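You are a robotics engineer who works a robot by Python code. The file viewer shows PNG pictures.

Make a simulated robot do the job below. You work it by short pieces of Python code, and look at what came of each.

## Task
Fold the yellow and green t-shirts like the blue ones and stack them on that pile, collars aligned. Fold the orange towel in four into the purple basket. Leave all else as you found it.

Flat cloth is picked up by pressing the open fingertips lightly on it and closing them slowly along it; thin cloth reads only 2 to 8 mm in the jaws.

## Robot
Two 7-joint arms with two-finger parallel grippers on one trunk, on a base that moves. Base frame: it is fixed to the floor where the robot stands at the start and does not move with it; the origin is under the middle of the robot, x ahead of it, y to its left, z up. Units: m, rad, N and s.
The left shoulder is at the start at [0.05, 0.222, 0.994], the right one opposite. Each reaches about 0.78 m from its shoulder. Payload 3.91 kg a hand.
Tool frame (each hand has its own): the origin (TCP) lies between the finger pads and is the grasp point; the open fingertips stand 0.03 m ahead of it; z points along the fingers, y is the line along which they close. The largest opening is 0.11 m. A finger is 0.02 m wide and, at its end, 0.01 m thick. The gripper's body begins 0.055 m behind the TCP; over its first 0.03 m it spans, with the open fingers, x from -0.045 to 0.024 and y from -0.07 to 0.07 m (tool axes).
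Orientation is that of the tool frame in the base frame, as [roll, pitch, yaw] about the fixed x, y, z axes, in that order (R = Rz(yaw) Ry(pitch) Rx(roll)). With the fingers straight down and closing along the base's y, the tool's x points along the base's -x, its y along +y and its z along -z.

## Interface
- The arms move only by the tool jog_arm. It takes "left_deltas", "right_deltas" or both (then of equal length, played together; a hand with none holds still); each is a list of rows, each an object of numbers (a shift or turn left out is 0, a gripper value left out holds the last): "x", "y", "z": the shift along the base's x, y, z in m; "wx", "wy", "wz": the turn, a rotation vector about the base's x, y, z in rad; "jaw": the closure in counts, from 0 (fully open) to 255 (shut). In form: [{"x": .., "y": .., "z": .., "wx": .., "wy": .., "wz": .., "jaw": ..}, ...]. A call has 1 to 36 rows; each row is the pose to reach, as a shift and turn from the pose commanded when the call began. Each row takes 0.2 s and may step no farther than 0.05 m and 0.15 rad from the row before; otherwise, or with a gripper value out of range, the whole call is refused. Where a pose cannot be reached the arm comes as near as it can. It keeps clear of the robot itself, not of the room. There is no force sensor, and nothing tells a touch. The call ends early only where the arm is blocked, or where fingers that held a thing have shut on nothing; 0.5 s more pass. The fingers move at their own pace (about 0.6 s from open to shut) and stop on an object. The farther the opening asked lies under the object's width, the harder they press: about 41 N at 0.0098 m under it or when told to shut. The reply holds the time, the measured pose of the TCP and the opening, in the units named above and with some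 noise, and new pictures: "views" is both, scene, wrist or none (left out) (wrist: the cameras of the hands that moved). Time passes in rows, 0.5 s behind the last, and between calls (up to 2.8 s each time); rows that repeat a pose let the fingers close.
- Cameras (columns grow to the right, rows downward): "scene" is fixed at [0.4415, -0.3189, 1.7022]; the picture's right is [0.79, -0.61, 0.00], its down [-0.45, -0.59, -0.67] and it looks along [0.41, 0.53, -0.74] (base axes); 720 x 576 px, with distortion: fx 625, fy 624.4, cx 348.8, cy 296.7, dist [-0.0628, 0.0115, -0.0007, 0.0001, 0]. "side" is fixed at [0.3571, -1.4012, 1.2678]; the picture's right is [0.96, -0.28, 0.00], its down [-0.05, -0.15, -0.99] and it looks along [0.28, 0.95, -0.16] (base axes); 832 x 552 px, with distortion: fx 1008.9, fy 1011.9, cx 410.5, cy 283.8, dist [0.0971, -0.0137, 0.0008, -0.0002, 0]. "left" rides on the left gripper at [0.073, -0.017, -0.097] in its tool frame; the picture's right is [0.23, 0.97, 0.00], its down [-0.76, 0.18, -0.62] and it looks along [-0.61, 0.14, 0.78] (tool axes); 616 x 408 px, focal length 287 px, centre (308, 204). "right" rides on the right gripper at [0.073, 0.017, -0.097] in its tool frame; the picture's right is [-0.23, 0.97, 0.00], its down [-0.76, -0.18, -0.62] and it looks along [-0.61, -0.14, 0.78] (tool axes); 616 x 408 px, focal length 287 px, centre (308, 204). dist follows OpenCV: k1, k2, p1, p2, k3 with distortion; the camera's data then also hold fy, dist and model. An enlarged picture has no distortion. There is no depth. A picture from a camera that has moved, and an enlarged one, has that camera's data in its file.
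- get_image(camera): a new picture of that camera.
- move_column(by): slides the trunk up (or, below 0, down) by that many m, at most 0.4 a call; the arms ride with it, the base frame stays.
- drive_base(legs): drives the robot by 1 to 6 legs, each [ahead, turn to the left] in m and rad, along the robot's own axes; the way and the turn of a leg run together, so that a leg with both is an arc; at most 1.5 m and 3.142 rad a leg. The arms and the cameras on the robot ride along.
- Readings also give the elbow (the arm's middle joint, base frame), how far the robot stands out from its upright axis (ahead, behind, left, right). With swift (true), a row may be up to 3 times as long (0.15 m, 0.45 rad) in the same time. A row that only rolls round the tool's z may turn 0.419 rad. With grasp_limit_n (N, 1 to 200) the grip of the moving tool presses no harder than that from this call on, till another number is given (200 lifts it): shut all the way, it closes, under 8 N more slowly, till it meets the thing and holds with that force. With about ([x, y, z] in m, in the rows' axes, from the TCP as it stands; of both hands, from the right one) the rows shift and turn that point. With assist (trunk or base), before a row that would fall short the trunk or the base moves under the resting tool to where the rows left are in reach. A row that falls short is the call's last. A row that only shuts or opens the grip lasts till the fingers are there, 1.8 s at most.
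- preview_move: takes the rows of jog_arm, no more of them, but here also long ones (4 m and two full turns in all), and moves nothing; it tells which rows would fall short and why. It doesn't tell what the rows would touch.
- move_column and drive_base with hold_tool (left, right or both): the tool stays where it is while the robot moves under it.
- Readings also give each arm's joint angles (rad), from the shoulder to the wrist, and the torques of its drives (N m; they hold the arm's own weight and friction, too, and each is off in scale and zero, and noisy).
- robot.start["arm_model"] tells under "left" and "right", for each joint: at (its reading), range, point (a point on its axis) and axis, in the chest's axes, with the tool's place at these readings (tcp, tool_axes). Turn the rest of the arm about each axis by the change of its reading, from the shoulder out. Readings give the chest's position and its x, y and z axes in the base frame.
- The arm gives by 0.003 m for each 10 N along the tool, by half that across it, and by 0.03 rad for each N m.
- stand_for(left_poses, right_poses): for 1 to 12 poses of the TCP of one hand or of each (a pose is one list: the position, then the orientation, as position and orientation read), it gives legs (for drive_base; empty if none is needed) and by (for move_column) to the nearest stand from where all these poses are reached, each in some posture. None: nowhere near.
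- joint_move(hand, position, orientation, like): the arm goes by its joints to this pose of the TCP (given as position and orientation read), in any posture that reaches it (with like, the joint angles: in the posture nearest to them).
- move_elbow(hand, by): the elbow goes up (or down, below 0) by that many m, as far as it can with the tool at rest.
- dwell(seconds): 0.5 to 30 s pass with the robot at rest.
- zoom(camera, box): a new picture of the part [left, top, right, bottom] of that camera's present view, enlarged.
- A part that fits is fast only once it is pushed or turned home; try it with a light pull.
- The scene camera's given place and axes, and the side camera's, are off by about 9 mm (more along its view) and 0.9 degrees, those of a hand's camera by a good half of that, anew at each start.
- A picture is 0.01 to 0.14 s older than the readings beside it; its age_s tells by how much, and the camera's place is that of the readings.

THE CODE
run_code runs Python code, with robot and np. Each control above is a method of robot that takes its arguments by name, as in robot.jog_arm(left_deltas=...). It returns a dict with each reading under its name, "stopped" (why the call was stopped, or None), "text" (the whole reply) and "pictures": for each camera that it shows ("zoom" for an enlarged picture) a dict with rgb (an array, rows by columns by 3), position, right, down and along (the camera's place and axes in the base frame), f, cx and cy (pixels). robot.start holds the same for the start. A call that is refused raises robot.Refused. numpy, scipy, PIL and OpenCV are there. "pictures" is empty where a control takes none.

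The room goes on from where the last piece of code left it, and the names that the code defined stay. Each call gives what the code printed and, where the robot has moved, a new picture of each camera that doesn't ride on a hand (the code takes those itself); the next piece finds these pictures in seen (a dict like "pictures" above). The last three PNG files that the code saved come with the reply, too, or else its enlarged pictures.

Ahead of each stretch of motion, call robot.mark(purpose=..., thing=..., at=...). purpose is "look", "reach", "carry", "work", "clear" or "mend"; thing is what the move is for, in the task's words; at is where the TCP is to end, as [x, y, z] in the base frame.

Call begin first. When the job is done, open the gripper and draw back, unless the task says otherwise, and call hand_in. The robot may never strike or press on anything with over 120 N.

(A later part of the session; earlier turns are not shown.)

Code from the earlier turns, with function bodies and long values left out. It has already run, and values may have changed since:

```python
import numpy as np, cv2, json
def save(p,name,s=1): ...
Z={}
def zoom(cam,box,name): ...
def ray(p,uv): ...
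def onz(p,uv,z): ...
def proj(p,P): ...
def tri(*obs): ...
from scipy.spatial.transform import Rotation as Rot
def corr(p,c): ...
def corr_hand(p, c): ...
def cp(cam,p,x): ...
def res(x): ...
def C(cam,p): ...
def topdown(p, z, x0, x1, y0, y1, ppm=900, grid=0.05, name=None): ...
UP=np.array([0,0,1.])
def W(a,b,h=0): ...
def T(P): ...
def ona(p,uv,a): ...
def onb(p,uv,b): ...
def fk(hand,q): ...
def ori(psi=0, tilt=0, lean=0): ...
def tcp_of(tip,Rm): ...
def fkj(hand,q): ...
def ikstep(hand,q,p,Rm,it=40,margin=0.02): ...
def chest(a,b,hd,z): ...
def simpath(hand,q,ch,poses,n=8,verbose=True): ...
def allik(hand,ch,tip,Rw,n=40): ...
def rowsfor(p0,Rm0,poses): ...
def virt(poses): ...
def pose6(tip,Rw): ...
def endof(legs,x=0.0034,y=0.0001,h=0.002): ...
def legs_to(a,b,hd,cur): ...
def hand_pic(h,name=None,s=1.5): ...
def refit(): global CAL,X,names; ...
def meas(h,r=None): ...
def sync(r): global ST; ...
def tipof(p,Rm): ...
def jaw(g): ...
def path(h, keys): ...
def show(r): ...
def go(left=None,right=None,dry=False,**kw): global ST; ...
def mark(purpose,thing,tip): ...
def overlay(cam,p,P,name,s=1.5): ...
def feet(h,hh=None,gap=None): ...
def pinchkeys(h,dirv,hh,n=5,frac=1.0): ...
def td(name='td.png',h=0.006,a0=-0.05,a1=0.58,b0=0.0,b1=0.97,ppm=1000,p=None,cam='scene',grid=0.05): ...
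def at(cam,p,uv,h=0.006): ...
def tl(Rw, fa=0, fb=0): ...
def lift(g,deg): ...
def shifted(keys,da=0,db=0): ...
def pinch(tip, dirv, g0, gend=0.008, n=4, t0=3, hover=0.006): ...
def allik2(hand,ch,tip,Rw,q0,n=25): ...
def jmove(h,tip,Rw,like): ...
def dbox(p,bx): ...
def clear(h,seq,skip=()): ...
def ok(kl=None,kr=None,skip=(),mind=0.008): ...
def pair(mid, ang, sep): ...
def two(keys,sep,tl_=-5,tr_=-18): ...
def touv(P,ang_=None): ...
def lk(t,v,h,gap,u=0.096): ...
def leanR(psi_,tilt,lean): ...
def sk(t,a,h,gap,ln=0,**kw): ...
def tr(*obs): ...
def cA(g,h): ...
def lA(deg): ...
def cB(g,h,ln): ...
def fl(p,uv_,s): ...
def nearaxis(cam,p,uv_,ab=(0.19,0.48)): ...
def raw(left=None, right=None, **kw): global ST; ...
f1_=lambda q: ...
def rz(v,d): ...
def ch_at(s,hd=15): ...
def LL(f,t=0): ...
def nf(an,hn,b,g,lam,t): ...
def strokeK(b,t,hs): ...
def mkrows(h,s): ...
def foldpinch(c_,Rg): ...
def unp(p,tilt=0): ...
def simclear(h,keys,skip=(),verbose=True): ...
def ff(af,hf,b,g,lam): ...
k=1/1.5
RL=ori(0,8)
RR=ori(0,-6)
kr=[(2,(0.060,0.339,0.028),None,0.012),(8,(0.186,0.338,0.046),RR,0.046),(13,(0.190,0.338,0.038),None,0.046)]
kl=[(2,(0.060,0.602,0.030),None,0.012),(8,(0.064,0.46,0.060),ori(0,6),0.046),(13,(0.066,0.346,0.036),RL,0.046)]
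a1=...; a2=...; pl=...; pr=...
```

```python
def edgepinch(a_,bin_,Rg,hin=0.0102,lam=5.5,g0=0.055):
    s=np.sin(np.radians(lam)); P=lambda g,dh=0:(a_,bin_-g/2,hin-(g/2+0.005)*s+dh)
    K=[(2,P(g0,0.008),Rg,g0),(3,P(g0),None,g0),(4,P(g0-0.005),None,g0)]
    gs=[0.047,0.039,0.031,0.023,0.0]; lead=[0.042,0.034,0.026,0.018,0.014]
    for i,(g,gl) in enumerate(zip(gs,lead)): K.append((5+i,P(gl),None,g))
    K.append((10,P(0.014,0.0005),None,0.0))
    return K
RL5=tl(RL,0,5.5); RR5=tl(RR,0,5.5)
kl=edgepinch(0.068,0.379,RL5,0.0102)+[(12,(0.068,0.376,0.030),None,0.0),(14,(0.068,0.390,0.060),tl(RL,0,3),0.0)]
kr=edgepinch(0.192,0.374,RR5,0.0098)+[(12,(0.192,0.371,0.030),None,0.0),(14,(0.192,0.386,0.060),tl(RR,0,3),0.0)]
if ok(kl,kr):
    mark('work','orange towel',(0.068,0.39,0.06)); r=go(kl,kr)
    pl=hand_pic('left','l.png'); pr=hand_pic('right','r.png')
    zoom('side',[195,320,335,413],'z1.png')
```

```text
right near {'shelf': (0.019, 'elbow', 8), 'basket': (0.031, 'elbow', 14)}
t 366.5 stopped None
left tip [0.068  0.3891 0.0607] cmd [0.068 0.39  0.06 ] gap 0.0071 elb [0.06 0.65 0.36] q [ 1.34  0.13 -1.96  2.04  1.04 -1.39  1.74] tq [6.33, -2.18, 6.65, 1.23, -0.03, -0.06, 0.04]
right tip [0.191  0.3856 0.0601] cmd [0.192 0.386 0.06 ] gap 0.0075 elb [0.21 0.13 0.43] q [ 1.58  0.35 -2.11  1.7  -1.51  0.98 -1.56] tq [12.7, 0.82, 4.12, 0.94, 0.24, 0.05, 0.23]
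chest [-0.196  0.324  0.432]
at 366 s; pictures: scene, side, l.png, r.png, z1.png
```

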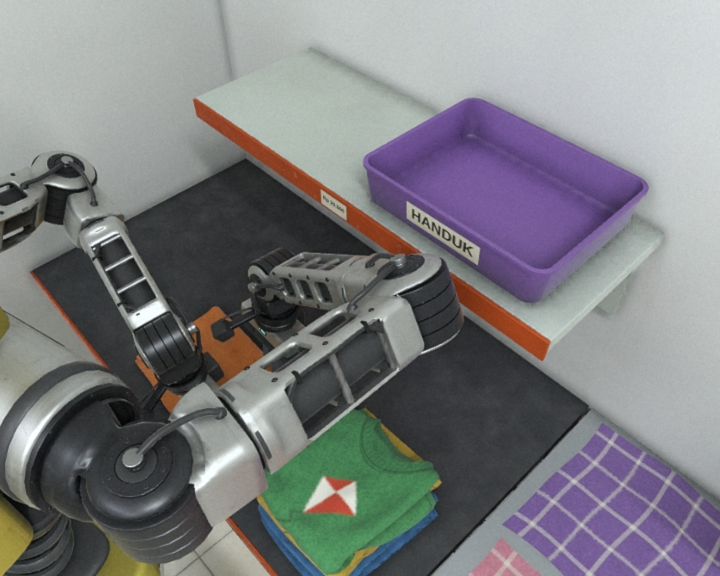

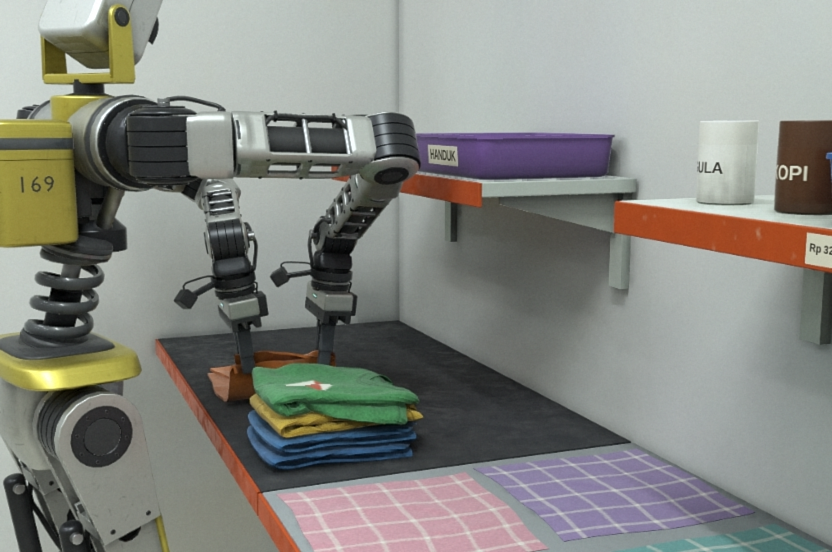

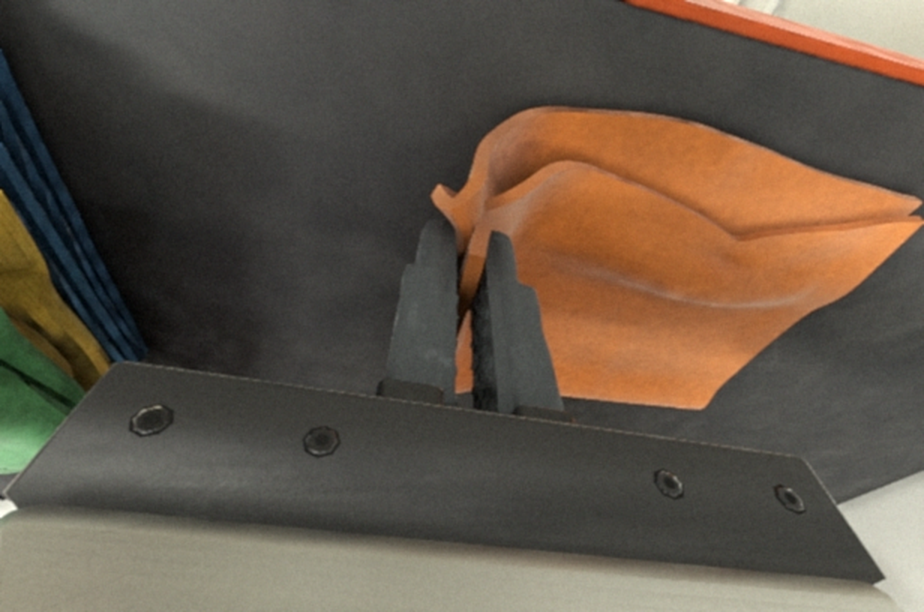

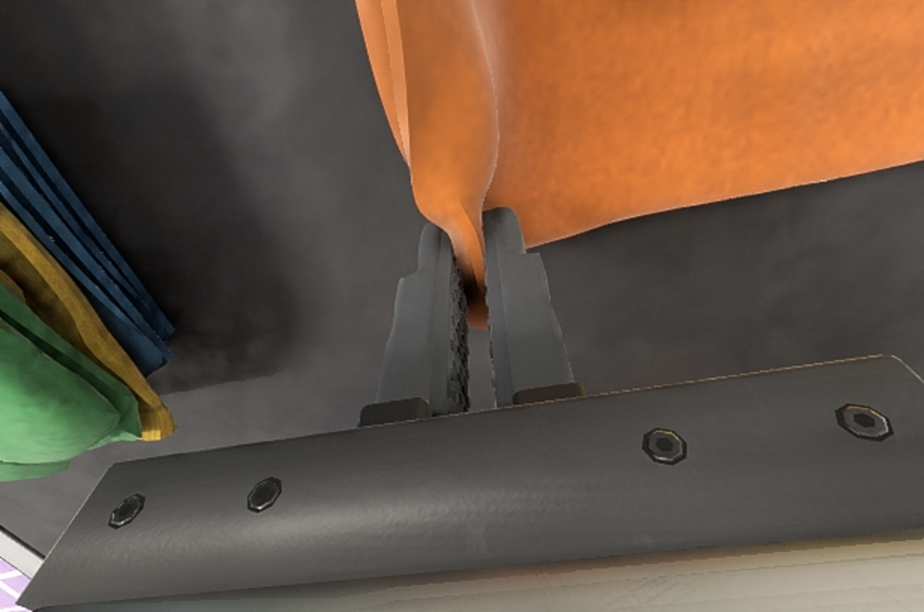

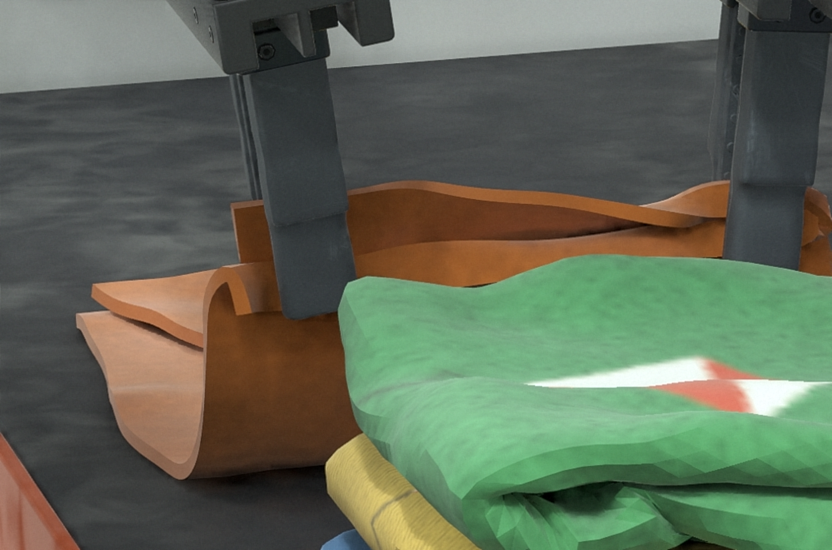

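```python
arc=[(2,0.412,0.088,3),(4,0.447,0.108,3),(6,0.487,0.108,3),(8,0.523,0.088,3),(11,0.552,0.052,3)]
kl=[(t,(0.068,b+0.002,h),tl(RL,0,f),0.0) for t,b,h,f in arc]
kr=[(t,(0.192,b-0.001,h),tl(RR,0,f),0.0) for t,b,h,f in arc]
if ok(kl,kr):
    mark('work','orange towel',(0.068,0.554,0.052)); r=go(kl,kr)
    pl=hand_pic('left','l.png'); pr=hand_pic('right','r.png')
    zoom('side',[195,310,335,403],'z1.png')
```

```text
right near {'shelf': (0.028, 'elbow', 1), 'basket': (0.031, 'elbow', 1)}
t 369.1 stopped None
left tip [0.0681 0.553  0.0525] cmd [0.068 0.554 0.052] gap 0.0071 elb [-0.04  0.79  0.39] q [ 1.42  0.71 -2.08  2.21  0.93 -1.2   1.39] tq [6.1, 0.12, 5.95, 1.91, -0.11, 0.0, 0.06]
right tip [0.1915 0.5501 0.0522] cmd [0.192 0.551 0.052] gap 0.0075 elb [0.17 0.28 0.38] q [ 1.42 -0.18 -1.98  0.98 -1.37  1.13 -1.72] tq [14.08, -0.25, 3.82, 0.76, 0.14, -0.18, 0.25]
chest [-0.196  0.324  0.434]
at 369 s; pictures: scene, side, l.png, r.png, z1.png
```

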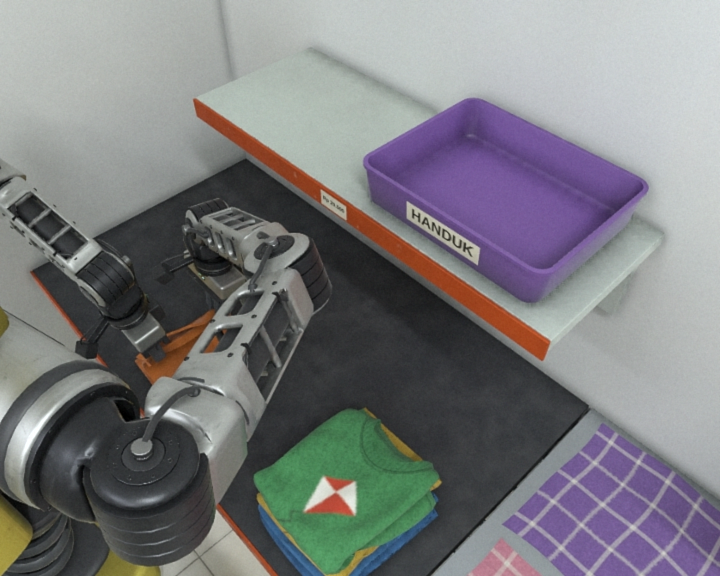

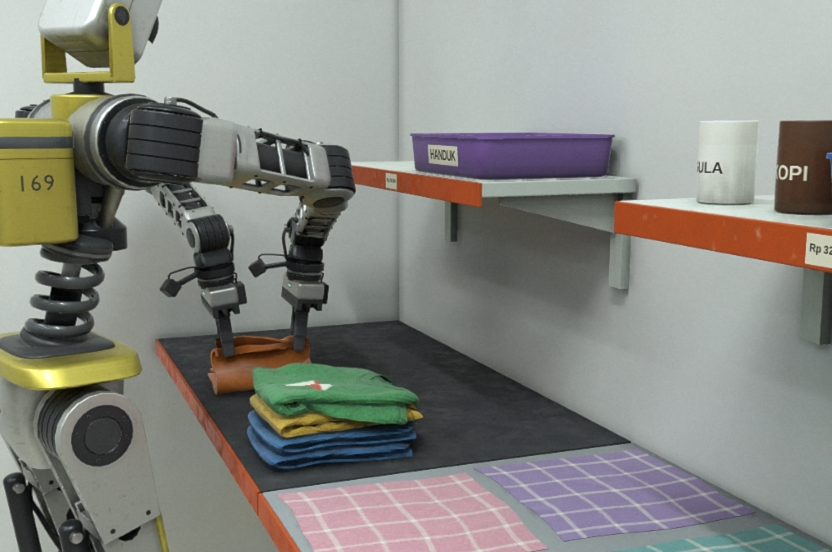

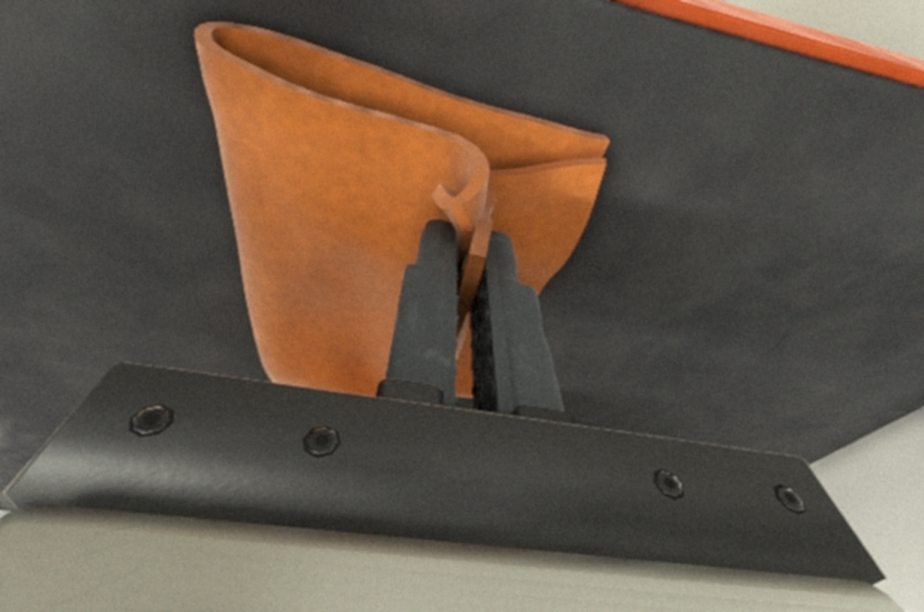

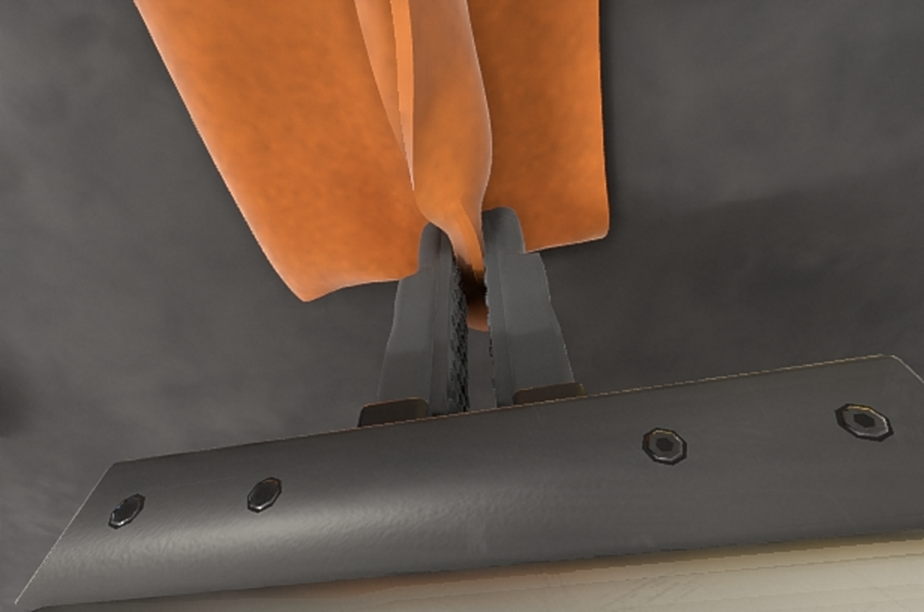

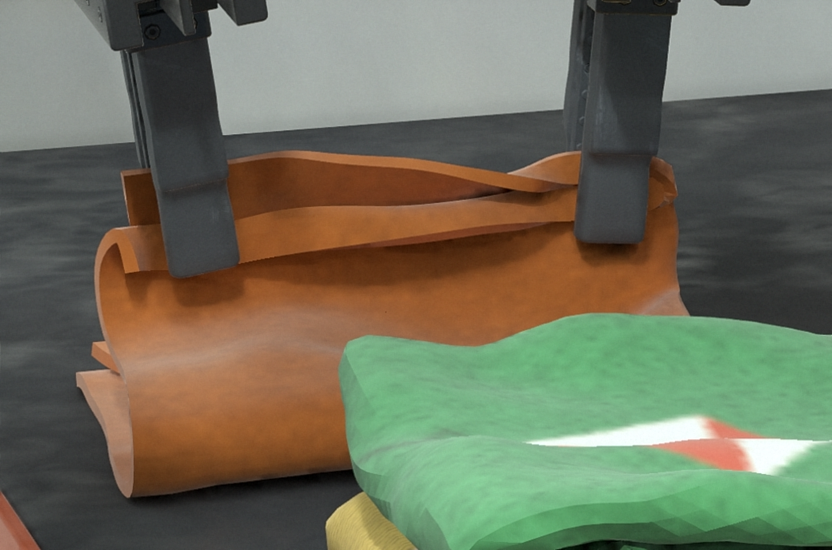

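```python
z1=Z['z1.png']
print('fold near',tr(('left',pl,np.array((196,32))*k),('side',z1,(132,430))))
for hh in (0.015,0.022,0.03): print(hh,'fold L',at('left',pl,np.array((195,35))*k,hh),at('left',pl,np.array((245,290))*k,hh),'fold R',at('right',pr,np.array((303,300))*k,hh),at('right',pr,np.array((200,130))*k,hh))
print('left edge',at('left',pl,np.array((609,139))*k,0.007),at('left',pl,np.array((605,160))*k,0.015),at('right',pr,np.array((608,234))*k,0.018),at('right',pr,np.array((600,20))*k,0.011))
print('inner corner',tr(('left',pl,np.array((466,285))*k),('side',z1,(122,172))))
print('outer corner',tr(('left',pl,np.array((436,190))*k),('side',z1,(126,272))))
zoom('scene',[120,280,270,400],'z2.png'); zoom('left',[240,70,400,250],'z3.png')
```

```text
fold near (array([0.03 , 0.467, 0.024]), [0.0015, 0.0015])
0.015 fold L [0.033 0.463 0.015] [0.146 0.462 0.015] fold R [0.22  0.466 0.015] [0.143 0.46  0.015]
0.022 fold L [0.03  0.466 0.022] [0.138 0.465 0.022] fold R [0.216 0.47  0.022] [0.143 0.464 0.022]
0.03 fold L [0.027 0.469 0.03 ] [0.129 0.469 0.03 ] fold R [0.212 0.474 0.03 ] [0.143 0.468 0.03 ]
left edge [0.04  0.607 0.007] [0.045 0.605 0.015] [0.218 0.603 0.018] [0.142 0.606 0.011]
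inner corner (array([0.049, 0.55 , 0.084]), [0.004, 0.004])
outer corner (array([0.046, 0.541, 0.054]), [0.001, 0.001])
at 369 s; pictures: z2.png, z3.png
```

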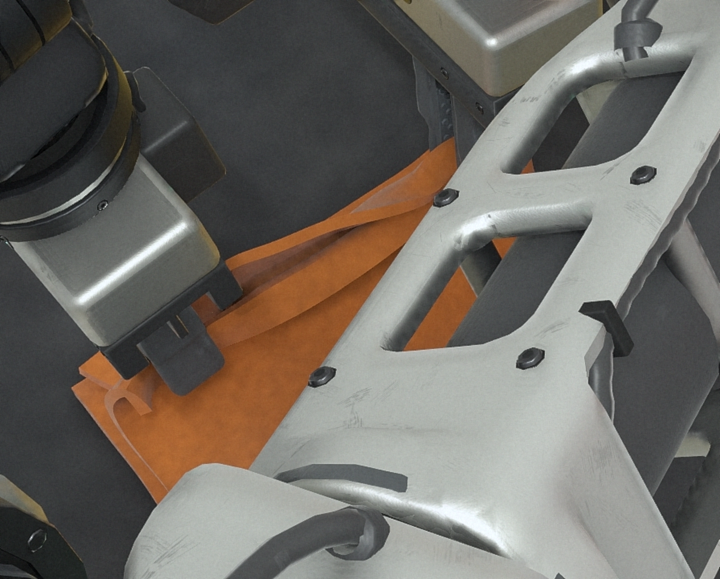

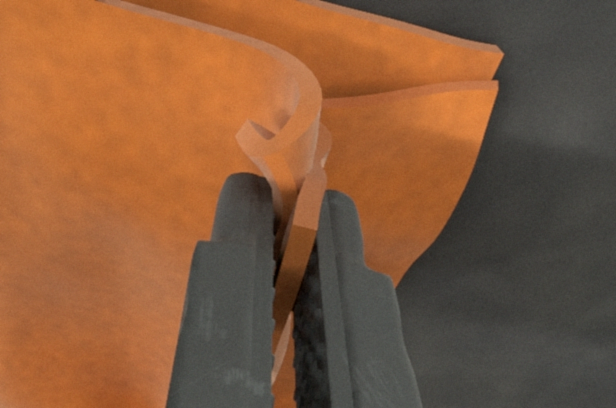

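```python
def tfp(a_,bt,ht,g,lam):
    l=np.radians(lam); return (a_,bt+g/2*np.cos(l),ht+g/2*np.sin(l))
def relk(a_,Rg,db):
    return [(3,tfp(a_,0.571+db,0.034,0.007,3),tl(Rg,0,3),0.0),
            (4,tfp(a_,0.572+db,0.032,0.020,5),tl(Rg,0,5),0.016),
            (5,tfp(a_,0.573+db,0.031,0.040,8),tl(Rg,0,8),0.034),
            (6,tfp(a_,0.574+db,0.030,0.058,11),tl(Rg,0,11),0.052),
            (7,tfp(a_,0.575+db,0.030,0.066,13),tl(Rg,0,13),0.066)]
kl=relk(0.067,RL,0.0); kr=relk(0.192,RR,-0.004)
if ok(kl,kr):
    mark('work','orange towel',kl[-1][1]); r=go(kl,kr)
    pl=hand_pic('left','l.png'); pr=hand_pic('right','r.png')
    zoom('side',[195,310,335,403],'z1.png')
```

```text
t 371.0 stopped None
left tip [0.0671 0.607  0.0377] cmd [0.067  0.6072 0.0374] gap 0.066 elb [-0.05  0.8   0.39] q [ 1.44  0.73 -2.16  2.17  0.86 -1.28  1.37] tq [6.49, -0.89, 5.81, 1.46, -0.03, -0.11, 0.01]
right tip [0.1917 0.6019 0.0372] cmd [0.192  0.6032 0.0374] gap 0.066 elb [0.15 0.29 0.36] q [ 1.32 -0.25 -1.93  0.83 -1.38  0.99 -1.82] tq [13.4, -1.02, 3.83, 1.32, 0.2, -0.28, 0.18]
chest [-0.196  0.324  0.433]
at 371 s; pictures: scene, side, l.png, r.png, z1.png
```

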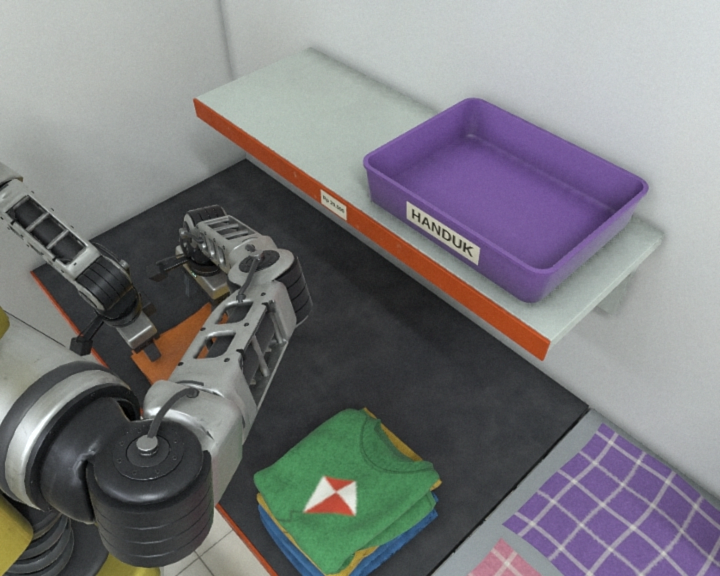

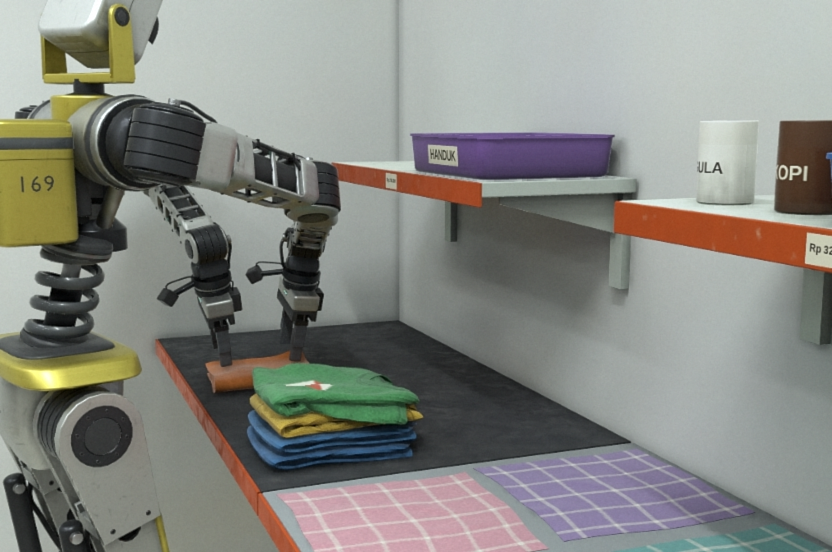

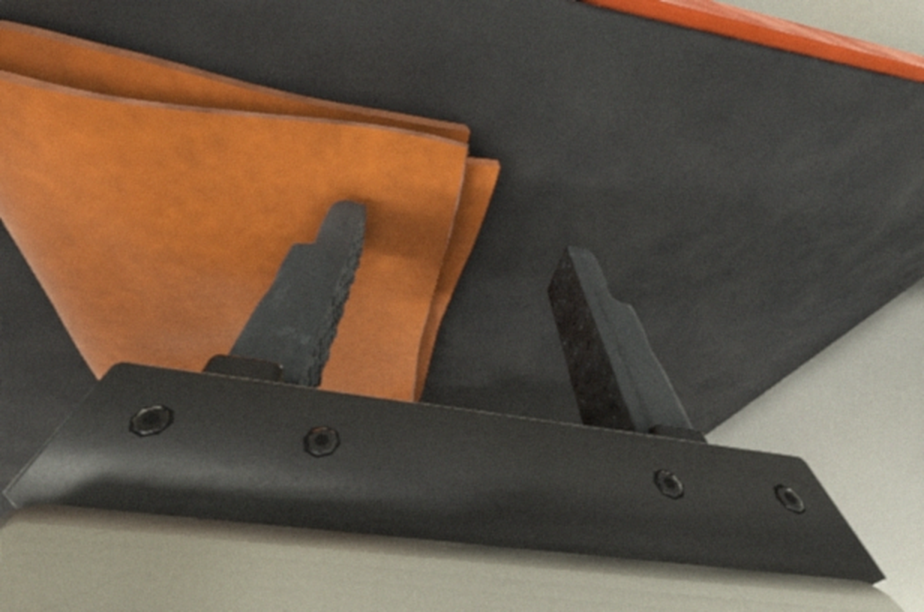

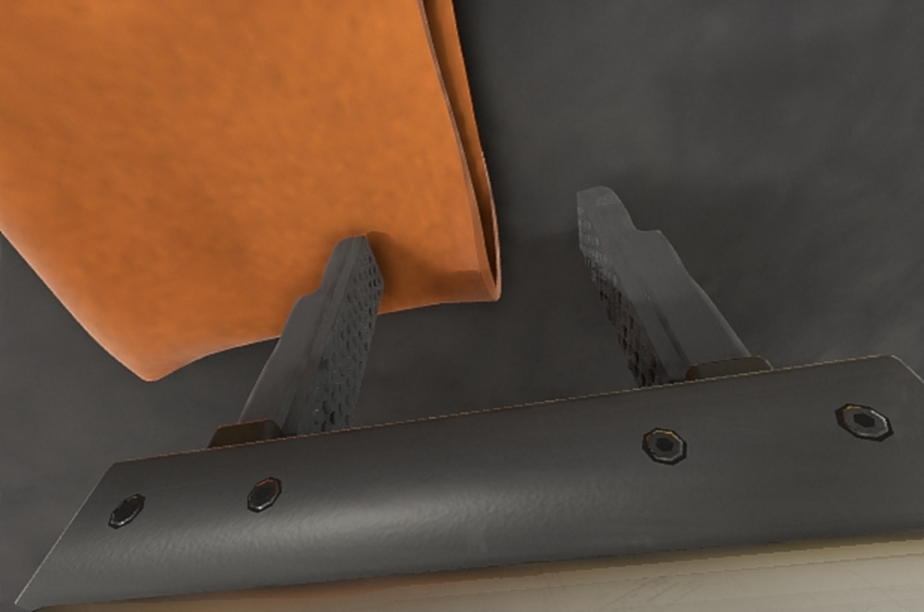

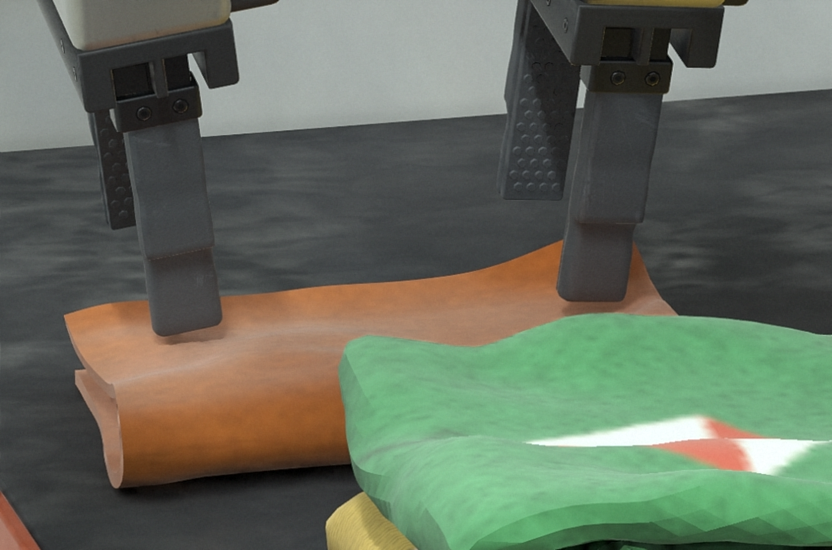

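```python
z1=Z['z1.png']
print('top corner',tr(('left',pl,np.array((468,143))*k),('side',z1,(65,316))),'bottom',tr(('left',pl,np.array((470,126))*k),('side',z1,(75,372))))
for hh in (0.015,0.022,0.03): print(hh,'fold L',at('left',pl,np.array((2,218))*k,hh),at('left',pl,np.array((95,375))*k,hh),'fold R',at('right',pr,np.array((148,380))*k,hh),at('right',pr,np.array((3,236))*k,hh),'far corner',at('right',pr,np.array((498,299))*k,hh))
p=C('side',z1)
for uv in [(118,487),(118,386),(300,468),(300,372)]: print(uv,[onb(p,uv,bb).round(3) for bb in (0.475,0.485)])
a1=td('t1.png',0.02,0.0,0.27,0.40,0.68,2000,p=pl,cam='left',grid=0.02);
a2=td('t1.png',0.02,0.0,0.27,0.40,0.68,2000,p=pr,cam='right',grid=0.02);
save(np.hstack([a1,a2]),'t1.png')
zb=zoom('scene',[350,85,660,333],'zb.png'); zs=zoom('side',[400,105,640,215],'zs.png')
```

```text
top corner (array([0.037, 0.605, 0.026]), [0.0008, 0.0008]) bottom (array([0.04 , 0.611, 0.006]), [0.0008, 0.0008])
0.015 fold L [0.083 0.468 0.015] [0.17  0.464 0.015] fold R [0.22  0.466 0.015] [0.155 0.46  0.015] far corner [0.232 0.608 0.015]
0.022 fold L [0.077 0.473 0.022] [0.16  0.469 0.022] fold R [0.216 0.471 0.022] [0.154 0.465 0.022] far corner [0.227 0.607 0.022]
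0.03 fold L [0.071 0.479 0.03 ] [0.148 0.475 0.03 ] fold R [0.212 0.477 0.03 ] [0.153 0.472 0.03 ] far corner [0.222 0.606 0.03 ]
(118, 487) [array([0.029, 0.475, 0.006]), array([0.031, 0.485, 0.003])]
(118, 386) [array([0.03 , 0.475, 0.036]), array([0.031, 0.485, 0.033])]
(300, 468) [array([0.082, 0.475, 0.006]), array([0.084, 0.485, 0.004])]
(300, 372) [array([0.082, 0.475, 0.035]), array([0.085, 0.485, 0.032])]
at 371 s; pictures: t1.png, zb.png, zs.png
```

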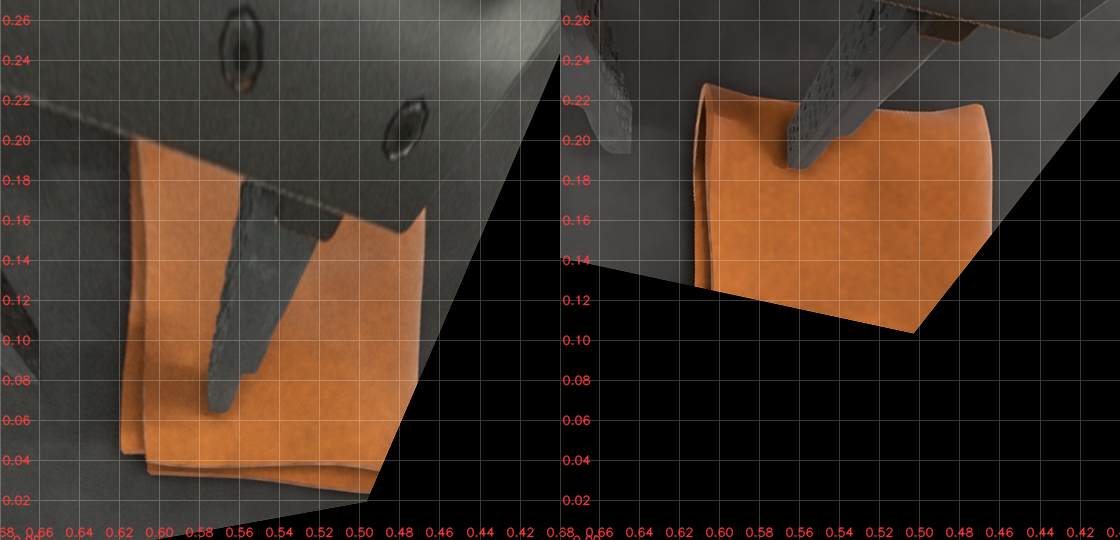

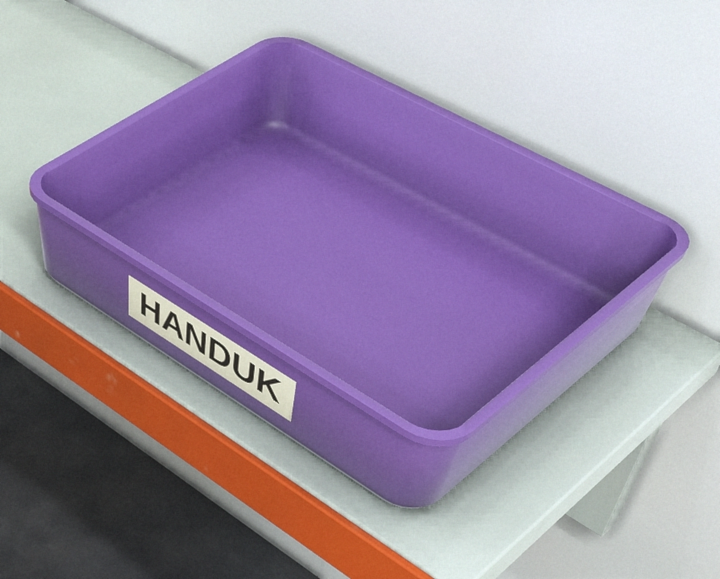

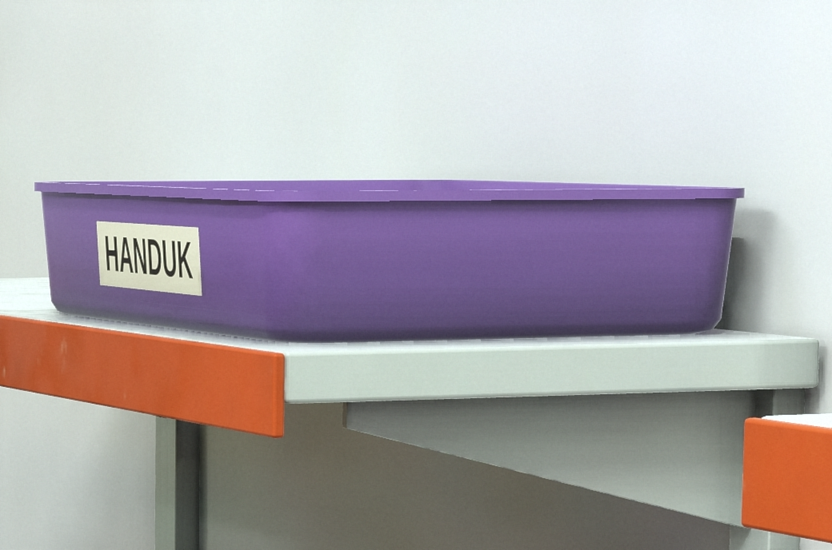

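```python
print('sticker',tr(('scene',zb,(129,275)),('side',zs,(97,221))),tr(('scene',zb,(296,382)),('side',zs,(199,227))),tr(('scene',zb,(293,421)),('side',zs,(201,296))))
p=C('side',zs)
print('rim',onb(p,(330,190),0.045).round(3),onb(p,(743,188),0.065).round(3),onb(p,(36,183),0.31).round(3),'bottom',onb(p,(330,341),0.055).round(3))
a1=td('t1.png',0.452,0.28,0.58,0.0,0.38,1800,p=zb,cam='scene',grid=0.02);
a2=td('t1.png',0.387,0.28,0.58,0.0,0.38,1800,p=zb,cam='scene',grid=0.02);
save(np.hstack([a1,a2]),'t1.png')
```

```text
sticker (array([0.323, 0.239, 0.427]), [0.0001, 0.0001]) (array([0.323, 0.129, 0.427]), [0.0, 0.0]) (array([0.325, 0.128, 0.4  ]), [0.0009, 0.0009])
rim [0.342 0.045 0.444] [0.543 0.065 0.443] [0.322 0.31  0.443] bottom [0.348 0.055 0.384]
at 371 s; pictures: t1.png
```

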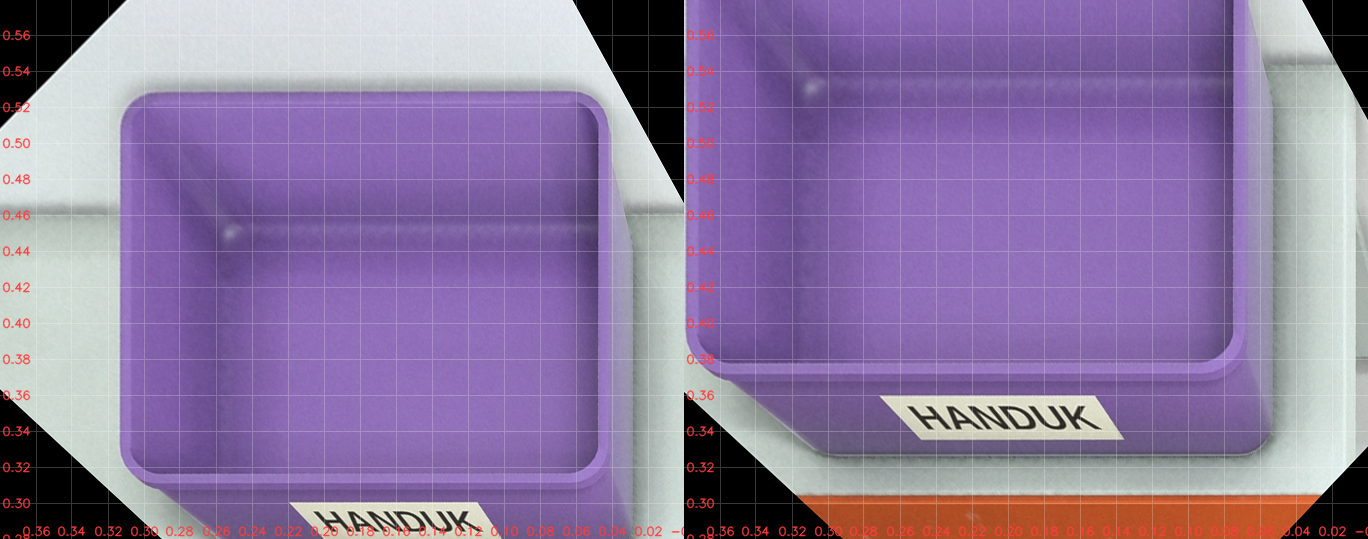

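```python
def ip(a_,bI,hI,g,lam):
    l=np.radians(lam); return (a_,bI-g/2*np.cos(l),hI-g/2*np.sin(l))
R0b=ori(0,0); RB=lambda f: tl(R0b,0,f)
a_=0.126; bI=0.511; hI=0.0168
lamf=lambda g: np.degrees(np.arcsin(0.0124/(g+0.01)))
kl=[(2,(0.066,0.615,0.058),None,None),(8,(0.02,0.68,0.15),ori(0,8),0.066)]
kr=[(2,(0.192,0.592,0.058),None,0.062),(7,(0.135,0.497,0.056),RB(12),0.052),(9,ip(a_,bI,hI+0.012,0.052,11.6),RB(11.6),0.052),(11,ip(a_,bI,hI,0.052,11.6),None,0.052),
    (12,ip(a_,bI,hI,0.047,lamf(0.047)),RB(lamf(0.047)),0.052)]
for i,(g,gl) in enumerate(zip([0.045,0.038,0.031,0.024,0.0],[0.040,0.033,0.026,0.020,0.016])):
    kr.append((13+i,ip(a_,bI,hI,gl,lamf(gl)),RB(lamf(gl)),g))
kr+=[(18,ip(a_,bI,hI+0.001,0.016,lamf(0.016)),None,0.0),(21,(0.13,0.508,0.07),RB(24),0.0),(25,(0.14,0.505,0.165),RB(18),0.0)]
if ok(kl,kr):
    mark('reach','orange towel',ip(a_,bI,hI,0.016,28)); r=go(kl,kr[:-2])
    mark('carry','orange towel',(0.14,0.505,0.165)); r=go(None,[(3,)+kr[-2][1:],(7,)+kr[-1][1:]])
    pr=hand_pic('right','r.png'); pl=hand_pic('left','l.png')
    zoom('side',[170,250,380,389],'z1.png')
```

```text
right near {'shelf': (0.025, 'elbow', 19), 'basket': (0.037, 'elbow', 21)}
t 375.2 stopped None
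left tip [0.0202 0.6785 0.1506] cmd [0.02 0.68 0.15] gap 0.066 elb [-0.23  0.85  0.44] q [ 1.82  1.4  -2.11  2.41  1.28 -1.24  0.75] tq [3.56, -3.44, 6.25, 0.56, -0.04, 0.12, 0.03]
right tip [0.1256 0.5027 0.0144] cmd [0.126 0.504 0.014] gap 0.0109 elb [0.2  0.17 0.37] q [ 1.41  0.18 -2.18  1.73 -2.26  0.55 -0.87] tq [10.63, 0.97, 3.95, 2.26, -0.12, -0.37, 0.16]
chest [-0.196  0.324  0.432]
t 377.3 stopped None
left tip [0.0203 0.6785 0.1507] cmd [0.02 0.68 0.15] gap 0.066 elb [-0.23  0.85  0.44] q [ 1.82  1.4  -2.11  2.41  1.28 -1.24  0.75] tq [3.73, -2.89, 5.97, 0.43, -0.07, 0.15, 0.04]
right tip [0.1395 0.5044 0.1654] cmd [0.14  0.505 0.165] gap 0.0102 elb [0.2  0.18 0.5 ] q [ 1.83  0.16 -2.03  1.84 -1.56  0.81 -1.18] tq [11.54, 1.1, 4.91, 0.16, -0.04, -0.35, 0.3]
chest [-0.196  0.324  0.432]
at 379 s; pictures: scene, side, r.png, l.png, z1.png
```

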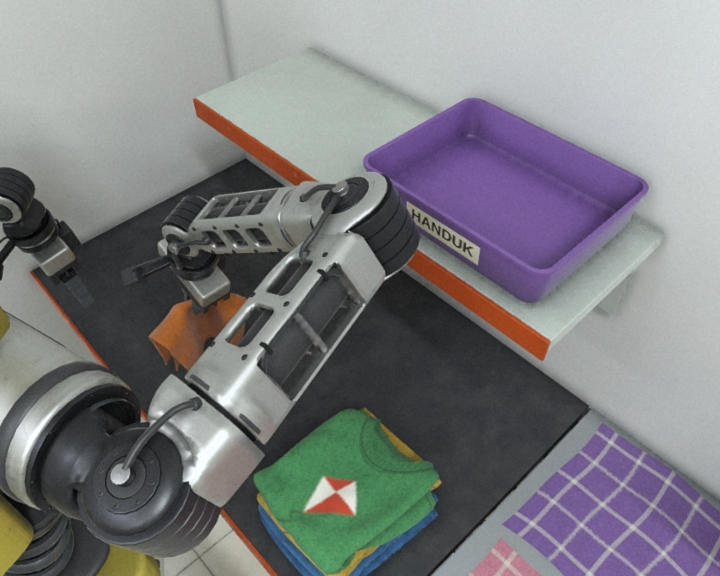

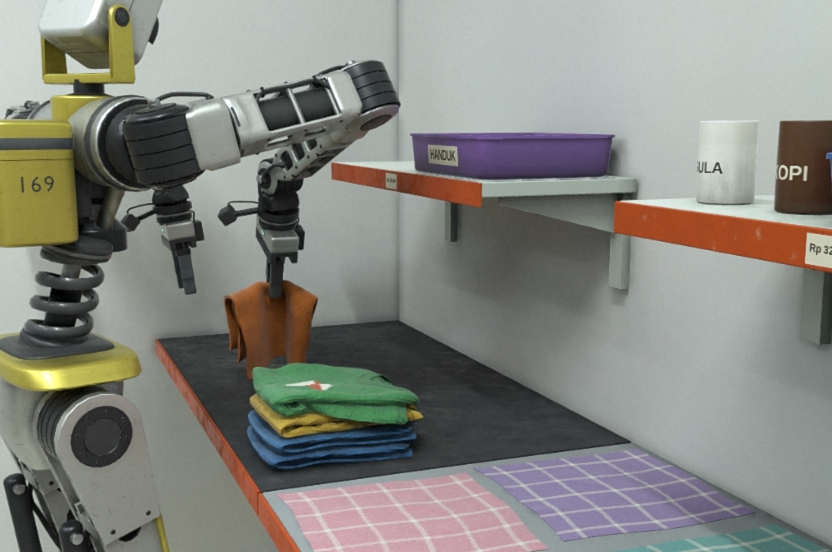

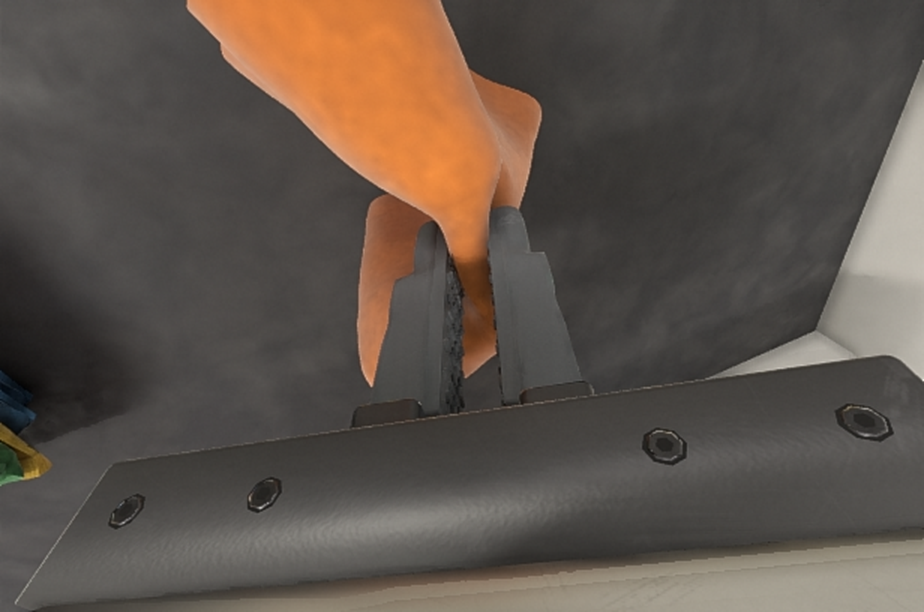

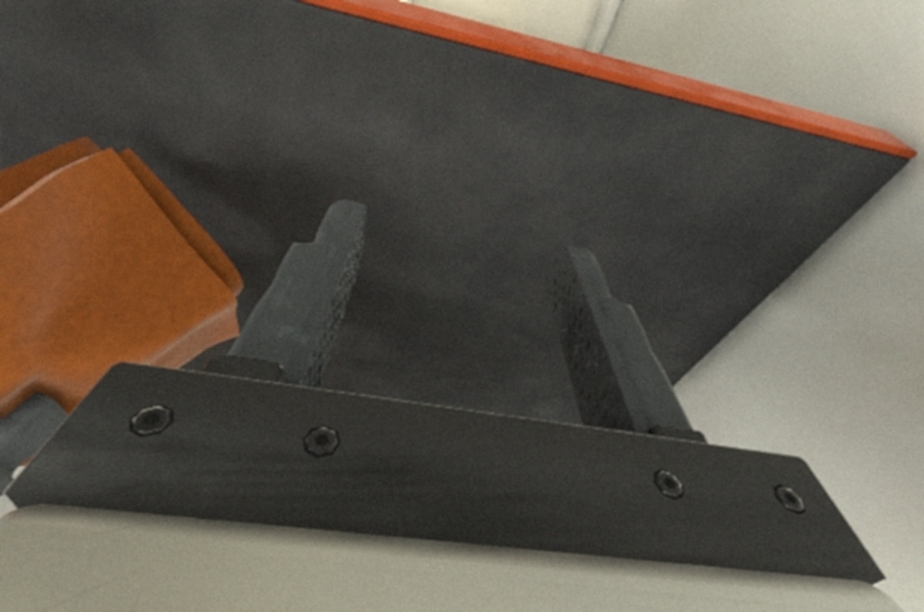

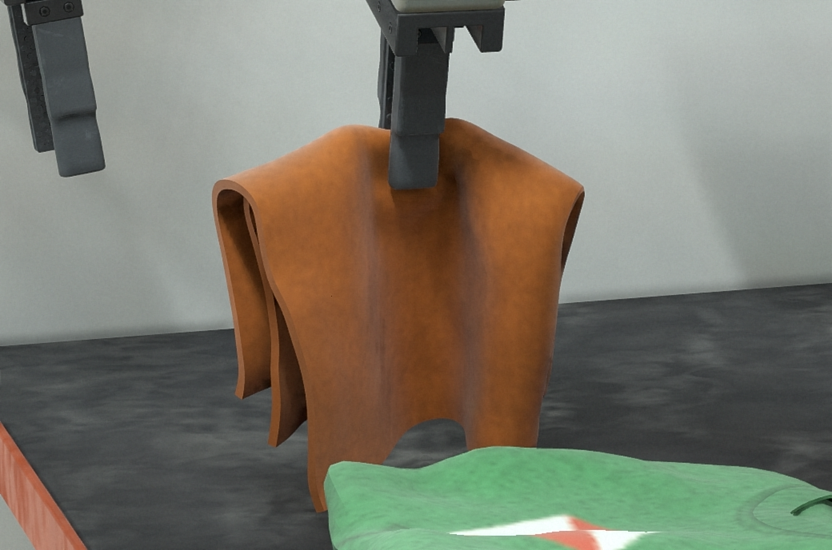

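```python
z1=Z['z1.png']
z2=zoom('scene',[130,275,270,387],'z2.png')
z3=zoom('left',[0,70,210,330],'z3.png')
for nm,uv in [('c1',(238,398)),('c2',(273,446)),('c3',(320,512)),('spine near',(222,182)),('spine far',(584,188)),('mid bottom',(440,420))]:
    print(nm,[onb(C('side',z1),uv,bb).round(3) for bb in (0.46,0.50,0.54)])
for uv in [(85,138),(112,149),(128,150),(240,288)]:
    print(uv,[at('left',pl,np.array(uv)*k,hh) for hh in (0.04,0.06,0.08)])
```

```text
c1 [array([0.054, 0.46 , 0.08 ]), array([0.062, 0.5  , 0.07 ]), array([0.07 , 0.54 , 0.061])]
c2 [array([0.069, 0.46 , 0.057]), array([0.077, 0.5  , 0.048]), array([0.085, 0.54 , 0.038])]
c3 [array([0.089, 0.46 , 0.026]), array([0.097, 0.5  , 0.016]), array([0.106, 0.54 , 0.005])]
spine near [array([0.05 , 0.46 , 0.173]), array([0.058, 0.5  , 0.166]), array([0.066, 0.54 , 0.159])]
spine far [array([0.209, 0.46 , 0.161]), array([0.22 , 0.5  , 0.153]), array([0.232, 0.54 , 0.146])]
mid bottom [array([0.142, 0.46 , 0.062]), array([0.152, 0.5  , 0.053]), array([0.162, 0.54 , 0.043])]
(85, 138) [array([0.083, 0.473, 0.04 ]), array([0.069, 0.49 , 0.06 ]), array([0.056, 0.506, 0.08 ])]
(112, 149) [array([0.087, 0.486, 0.04 ]), array([0.073, 0.501, 0.06 ]), array([0.059, 0.517, 0.08 ])]
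(128, 150) [array([0.085, 0.494, 0.04 ]), array([0.071, 0.509, 0.06 ]), array([0.058, 0.524, 0.08 ])]
(240, 288) [array([0.185, 0.541, 0.04 ]), array([0.163, 0.552, 0.06 ]), array([0.14 , 0.563, 0.08 ])]
at 379 s; pictures: z2.png, z3.png
```

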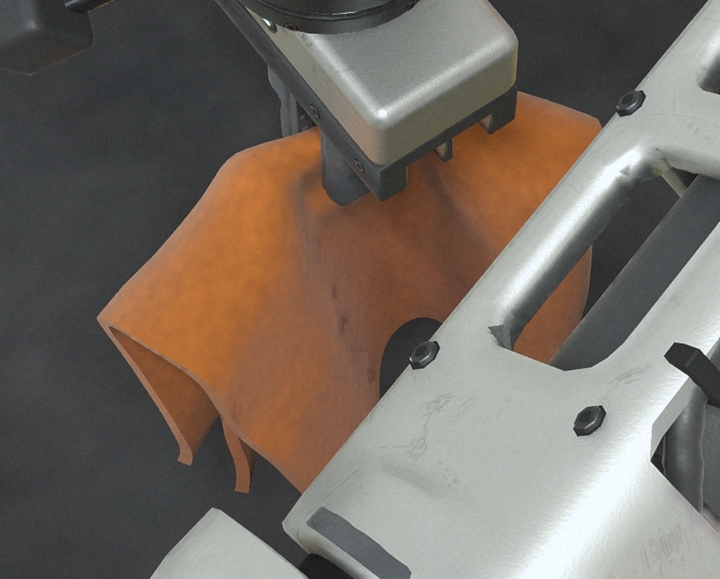

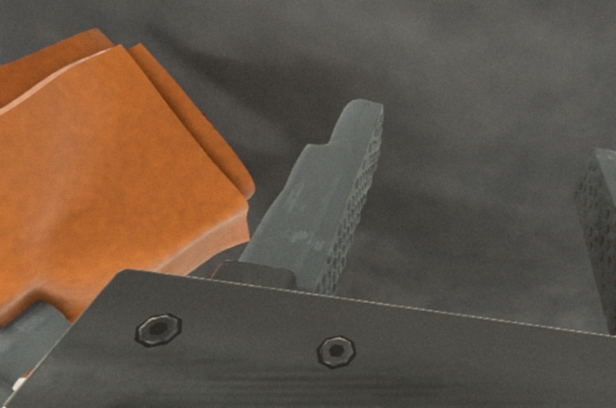

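```python
print('c1',tr(('side',z1,(238,398)),('scene',z2,(184,462))))
print('c2',tr(('side',z1,(273,446)),('scene',z2,(242,491))))
print('spine near',tr(('side',z1,(224,182)),('scene',z2,(103,318))))
print('spine far',tr(('side',z1,(584,188)),('scene',z2,(600,122))))
print('mid bottom',tr(('side',z1,(440,420)),('scene',z2,(420,318))))
print('c1 left',tr(('side',z1,(238,398)),('left',z3,(121,45))),tr(('side',z1,(273,446)),('left',z3,(98,28))),tr(('side',z1,(273,446)),('left',z3,(138,43))))
for uv in [(373,387),(385,197),(540,108)]: print(uv,[at('right',pr,np.array(uv)*k,hh) for hh in (0.03,0.05,0.07)])
print('upper mid',[at('left',z3,(248,205),hh) for hh in (0.06,0.08,0.1)],[at('left',z3,(255,190),hh) for hh in (0.06,0.08,0.1)])
```

```text
c1 (array([0.064, 0.512, 0.068]), [0.0004, 0.0004])
c2 (array([0.077, 0.505, 0.046]), [0.0011, 0.0011])
spine near (array([0.056, 0.495, 0.167]), [0.0022, 0.0022])
spine far (array([0.209, 0.462, 0.16 ]), [0.0, 0.0])
mid bottom (array([0.159, 0.525, 0.047]), [0.0005, 0.0005])
c1 left (array([0.065, 0.51 , 0.068]), [0.0008, 0.0008]) (array([0.073, 0.487, 0.05 ]), [0.0015, 0.0015]) (array([0.077, 0.502, 0.047]), [0.0001, 0.0001])
(373, 387) [array([0.316, 0.425, 0.03 ]), array([0.296, 0.429, 0.05 ]), array([0.277, 0.433, 0.07 ])]
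(385, 197) [array([0.17 , 0.486, 0.03 ]), array([0.162, 0.485, 0.05 ]), array([0.154, 0.484, 0.07 ])]
(540, 108) [array([0.149, 0.593, 0.03 ]), array([0.143, 0.584, 0.05 ]), array([0.137, 0.575, 0.07 ])]
upper mid [array([0.177, 0.548, 0.06 ]), array([0.153, 0.559, 0.08 ]), array([0.129, 0.57 , 0.1  ])] [array([0.161, 0.555, 0.06 ]), array([0.138, 0.565, 0.08 ]), array([0.116, 0.576, 0.1  ])]
at 379 s; pictures: none, as the robot has not moved
```

```python
def RY(ps,f): return Rot.from_rotvec(np.radians(ps)*UP).as_matrix()@RB(f)
print(Rot.from_matrix(RY(-90,30)@LL(30).T).magnitude())
kr=[(6,(0.16,0.415,0.31),RY(-38,26),0.0),(11,(0.19,0.285,0.45),RY(-71,32),0.0),(17,(0.245,0.184,0.53),RY(-90,35),0.0)]
rest=[(21,(0.33,0.181,0.525),LL(32),0.0),(24,(0.39,0.181,0.485),LL(28),0.0),(27,(0.432,0.181,0.445),LL(23),0.0),(31,(0.466,0.181,0.414),LL(18),0.0),(35,(0.488,0.181,0.424),LL(24),0.05)]
simclear('right',kr+rest); simclear('right',kr+rest,skip=('basket',),verbose=False)
print(ok(None,kr+rest,skip=('basket',)))
```

```text
1.1794035895121178e-16
6 [0.16  0.415 0.31 ] elb [0.159 0.07  0.596] er 0.0 q [ 2.24  0.49 -1.92  2.24 -1.53  0.99 -0.43]
11 [0.19  0.285 0.45 ] elb [ 0.077 -0.041  0.619] er 0.0 q [ 2.65  0.83 -1.86  2.25 -1.23  1.42 -0.26]
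17 [0.245 0.184 0.53 ] elb [ 0.052 -0.076  0.604] er 0.0 q [ 2.78  0.96 -1.92  2.   -1.28  1.72 -0.35]
21 [0.33  0.181 0.525] elb [ 0.081 -0.052  0.605] er 0.0 q [ 2.63  0.88 -1.99  1.72 -1.37  1.63 -0.56]
24 [0.39  0.181 0.485] elb [ 0.11  -0.031  0.595] er 0.0 q [ 2.47  0.83 -2.03  1.54 -1.39  1.53 -0.68]
27 [0.432 0.181 0.445] elb [ 0.137 -0.007  0.583] er 0.0 q [ 2.33  0.75 -2.05  1.34 -1.36  1.48 -0.79]
31 [0.466 0.181 0.414] elb [0.161 0.025 0.568] er 0.0 q [ 2.19  0.66 -2.05  1.09 -1.3   1.48 -0.93]
35 [0.488 0.181 0.424] elb [0.161 0.026 0.569] er 0.0001 q [ 2.2   0.65 -2.05  1.08 -1.36  1.4  -0.93]
{'basket': (0.015, 'body', 34), 'back': (0.035, 'body', 35)}
{'back': (0.035, 'body', 35)}
right near {'back': (0.035, 'body', 35)}
True
at 379 s; pictures: scene, side
```

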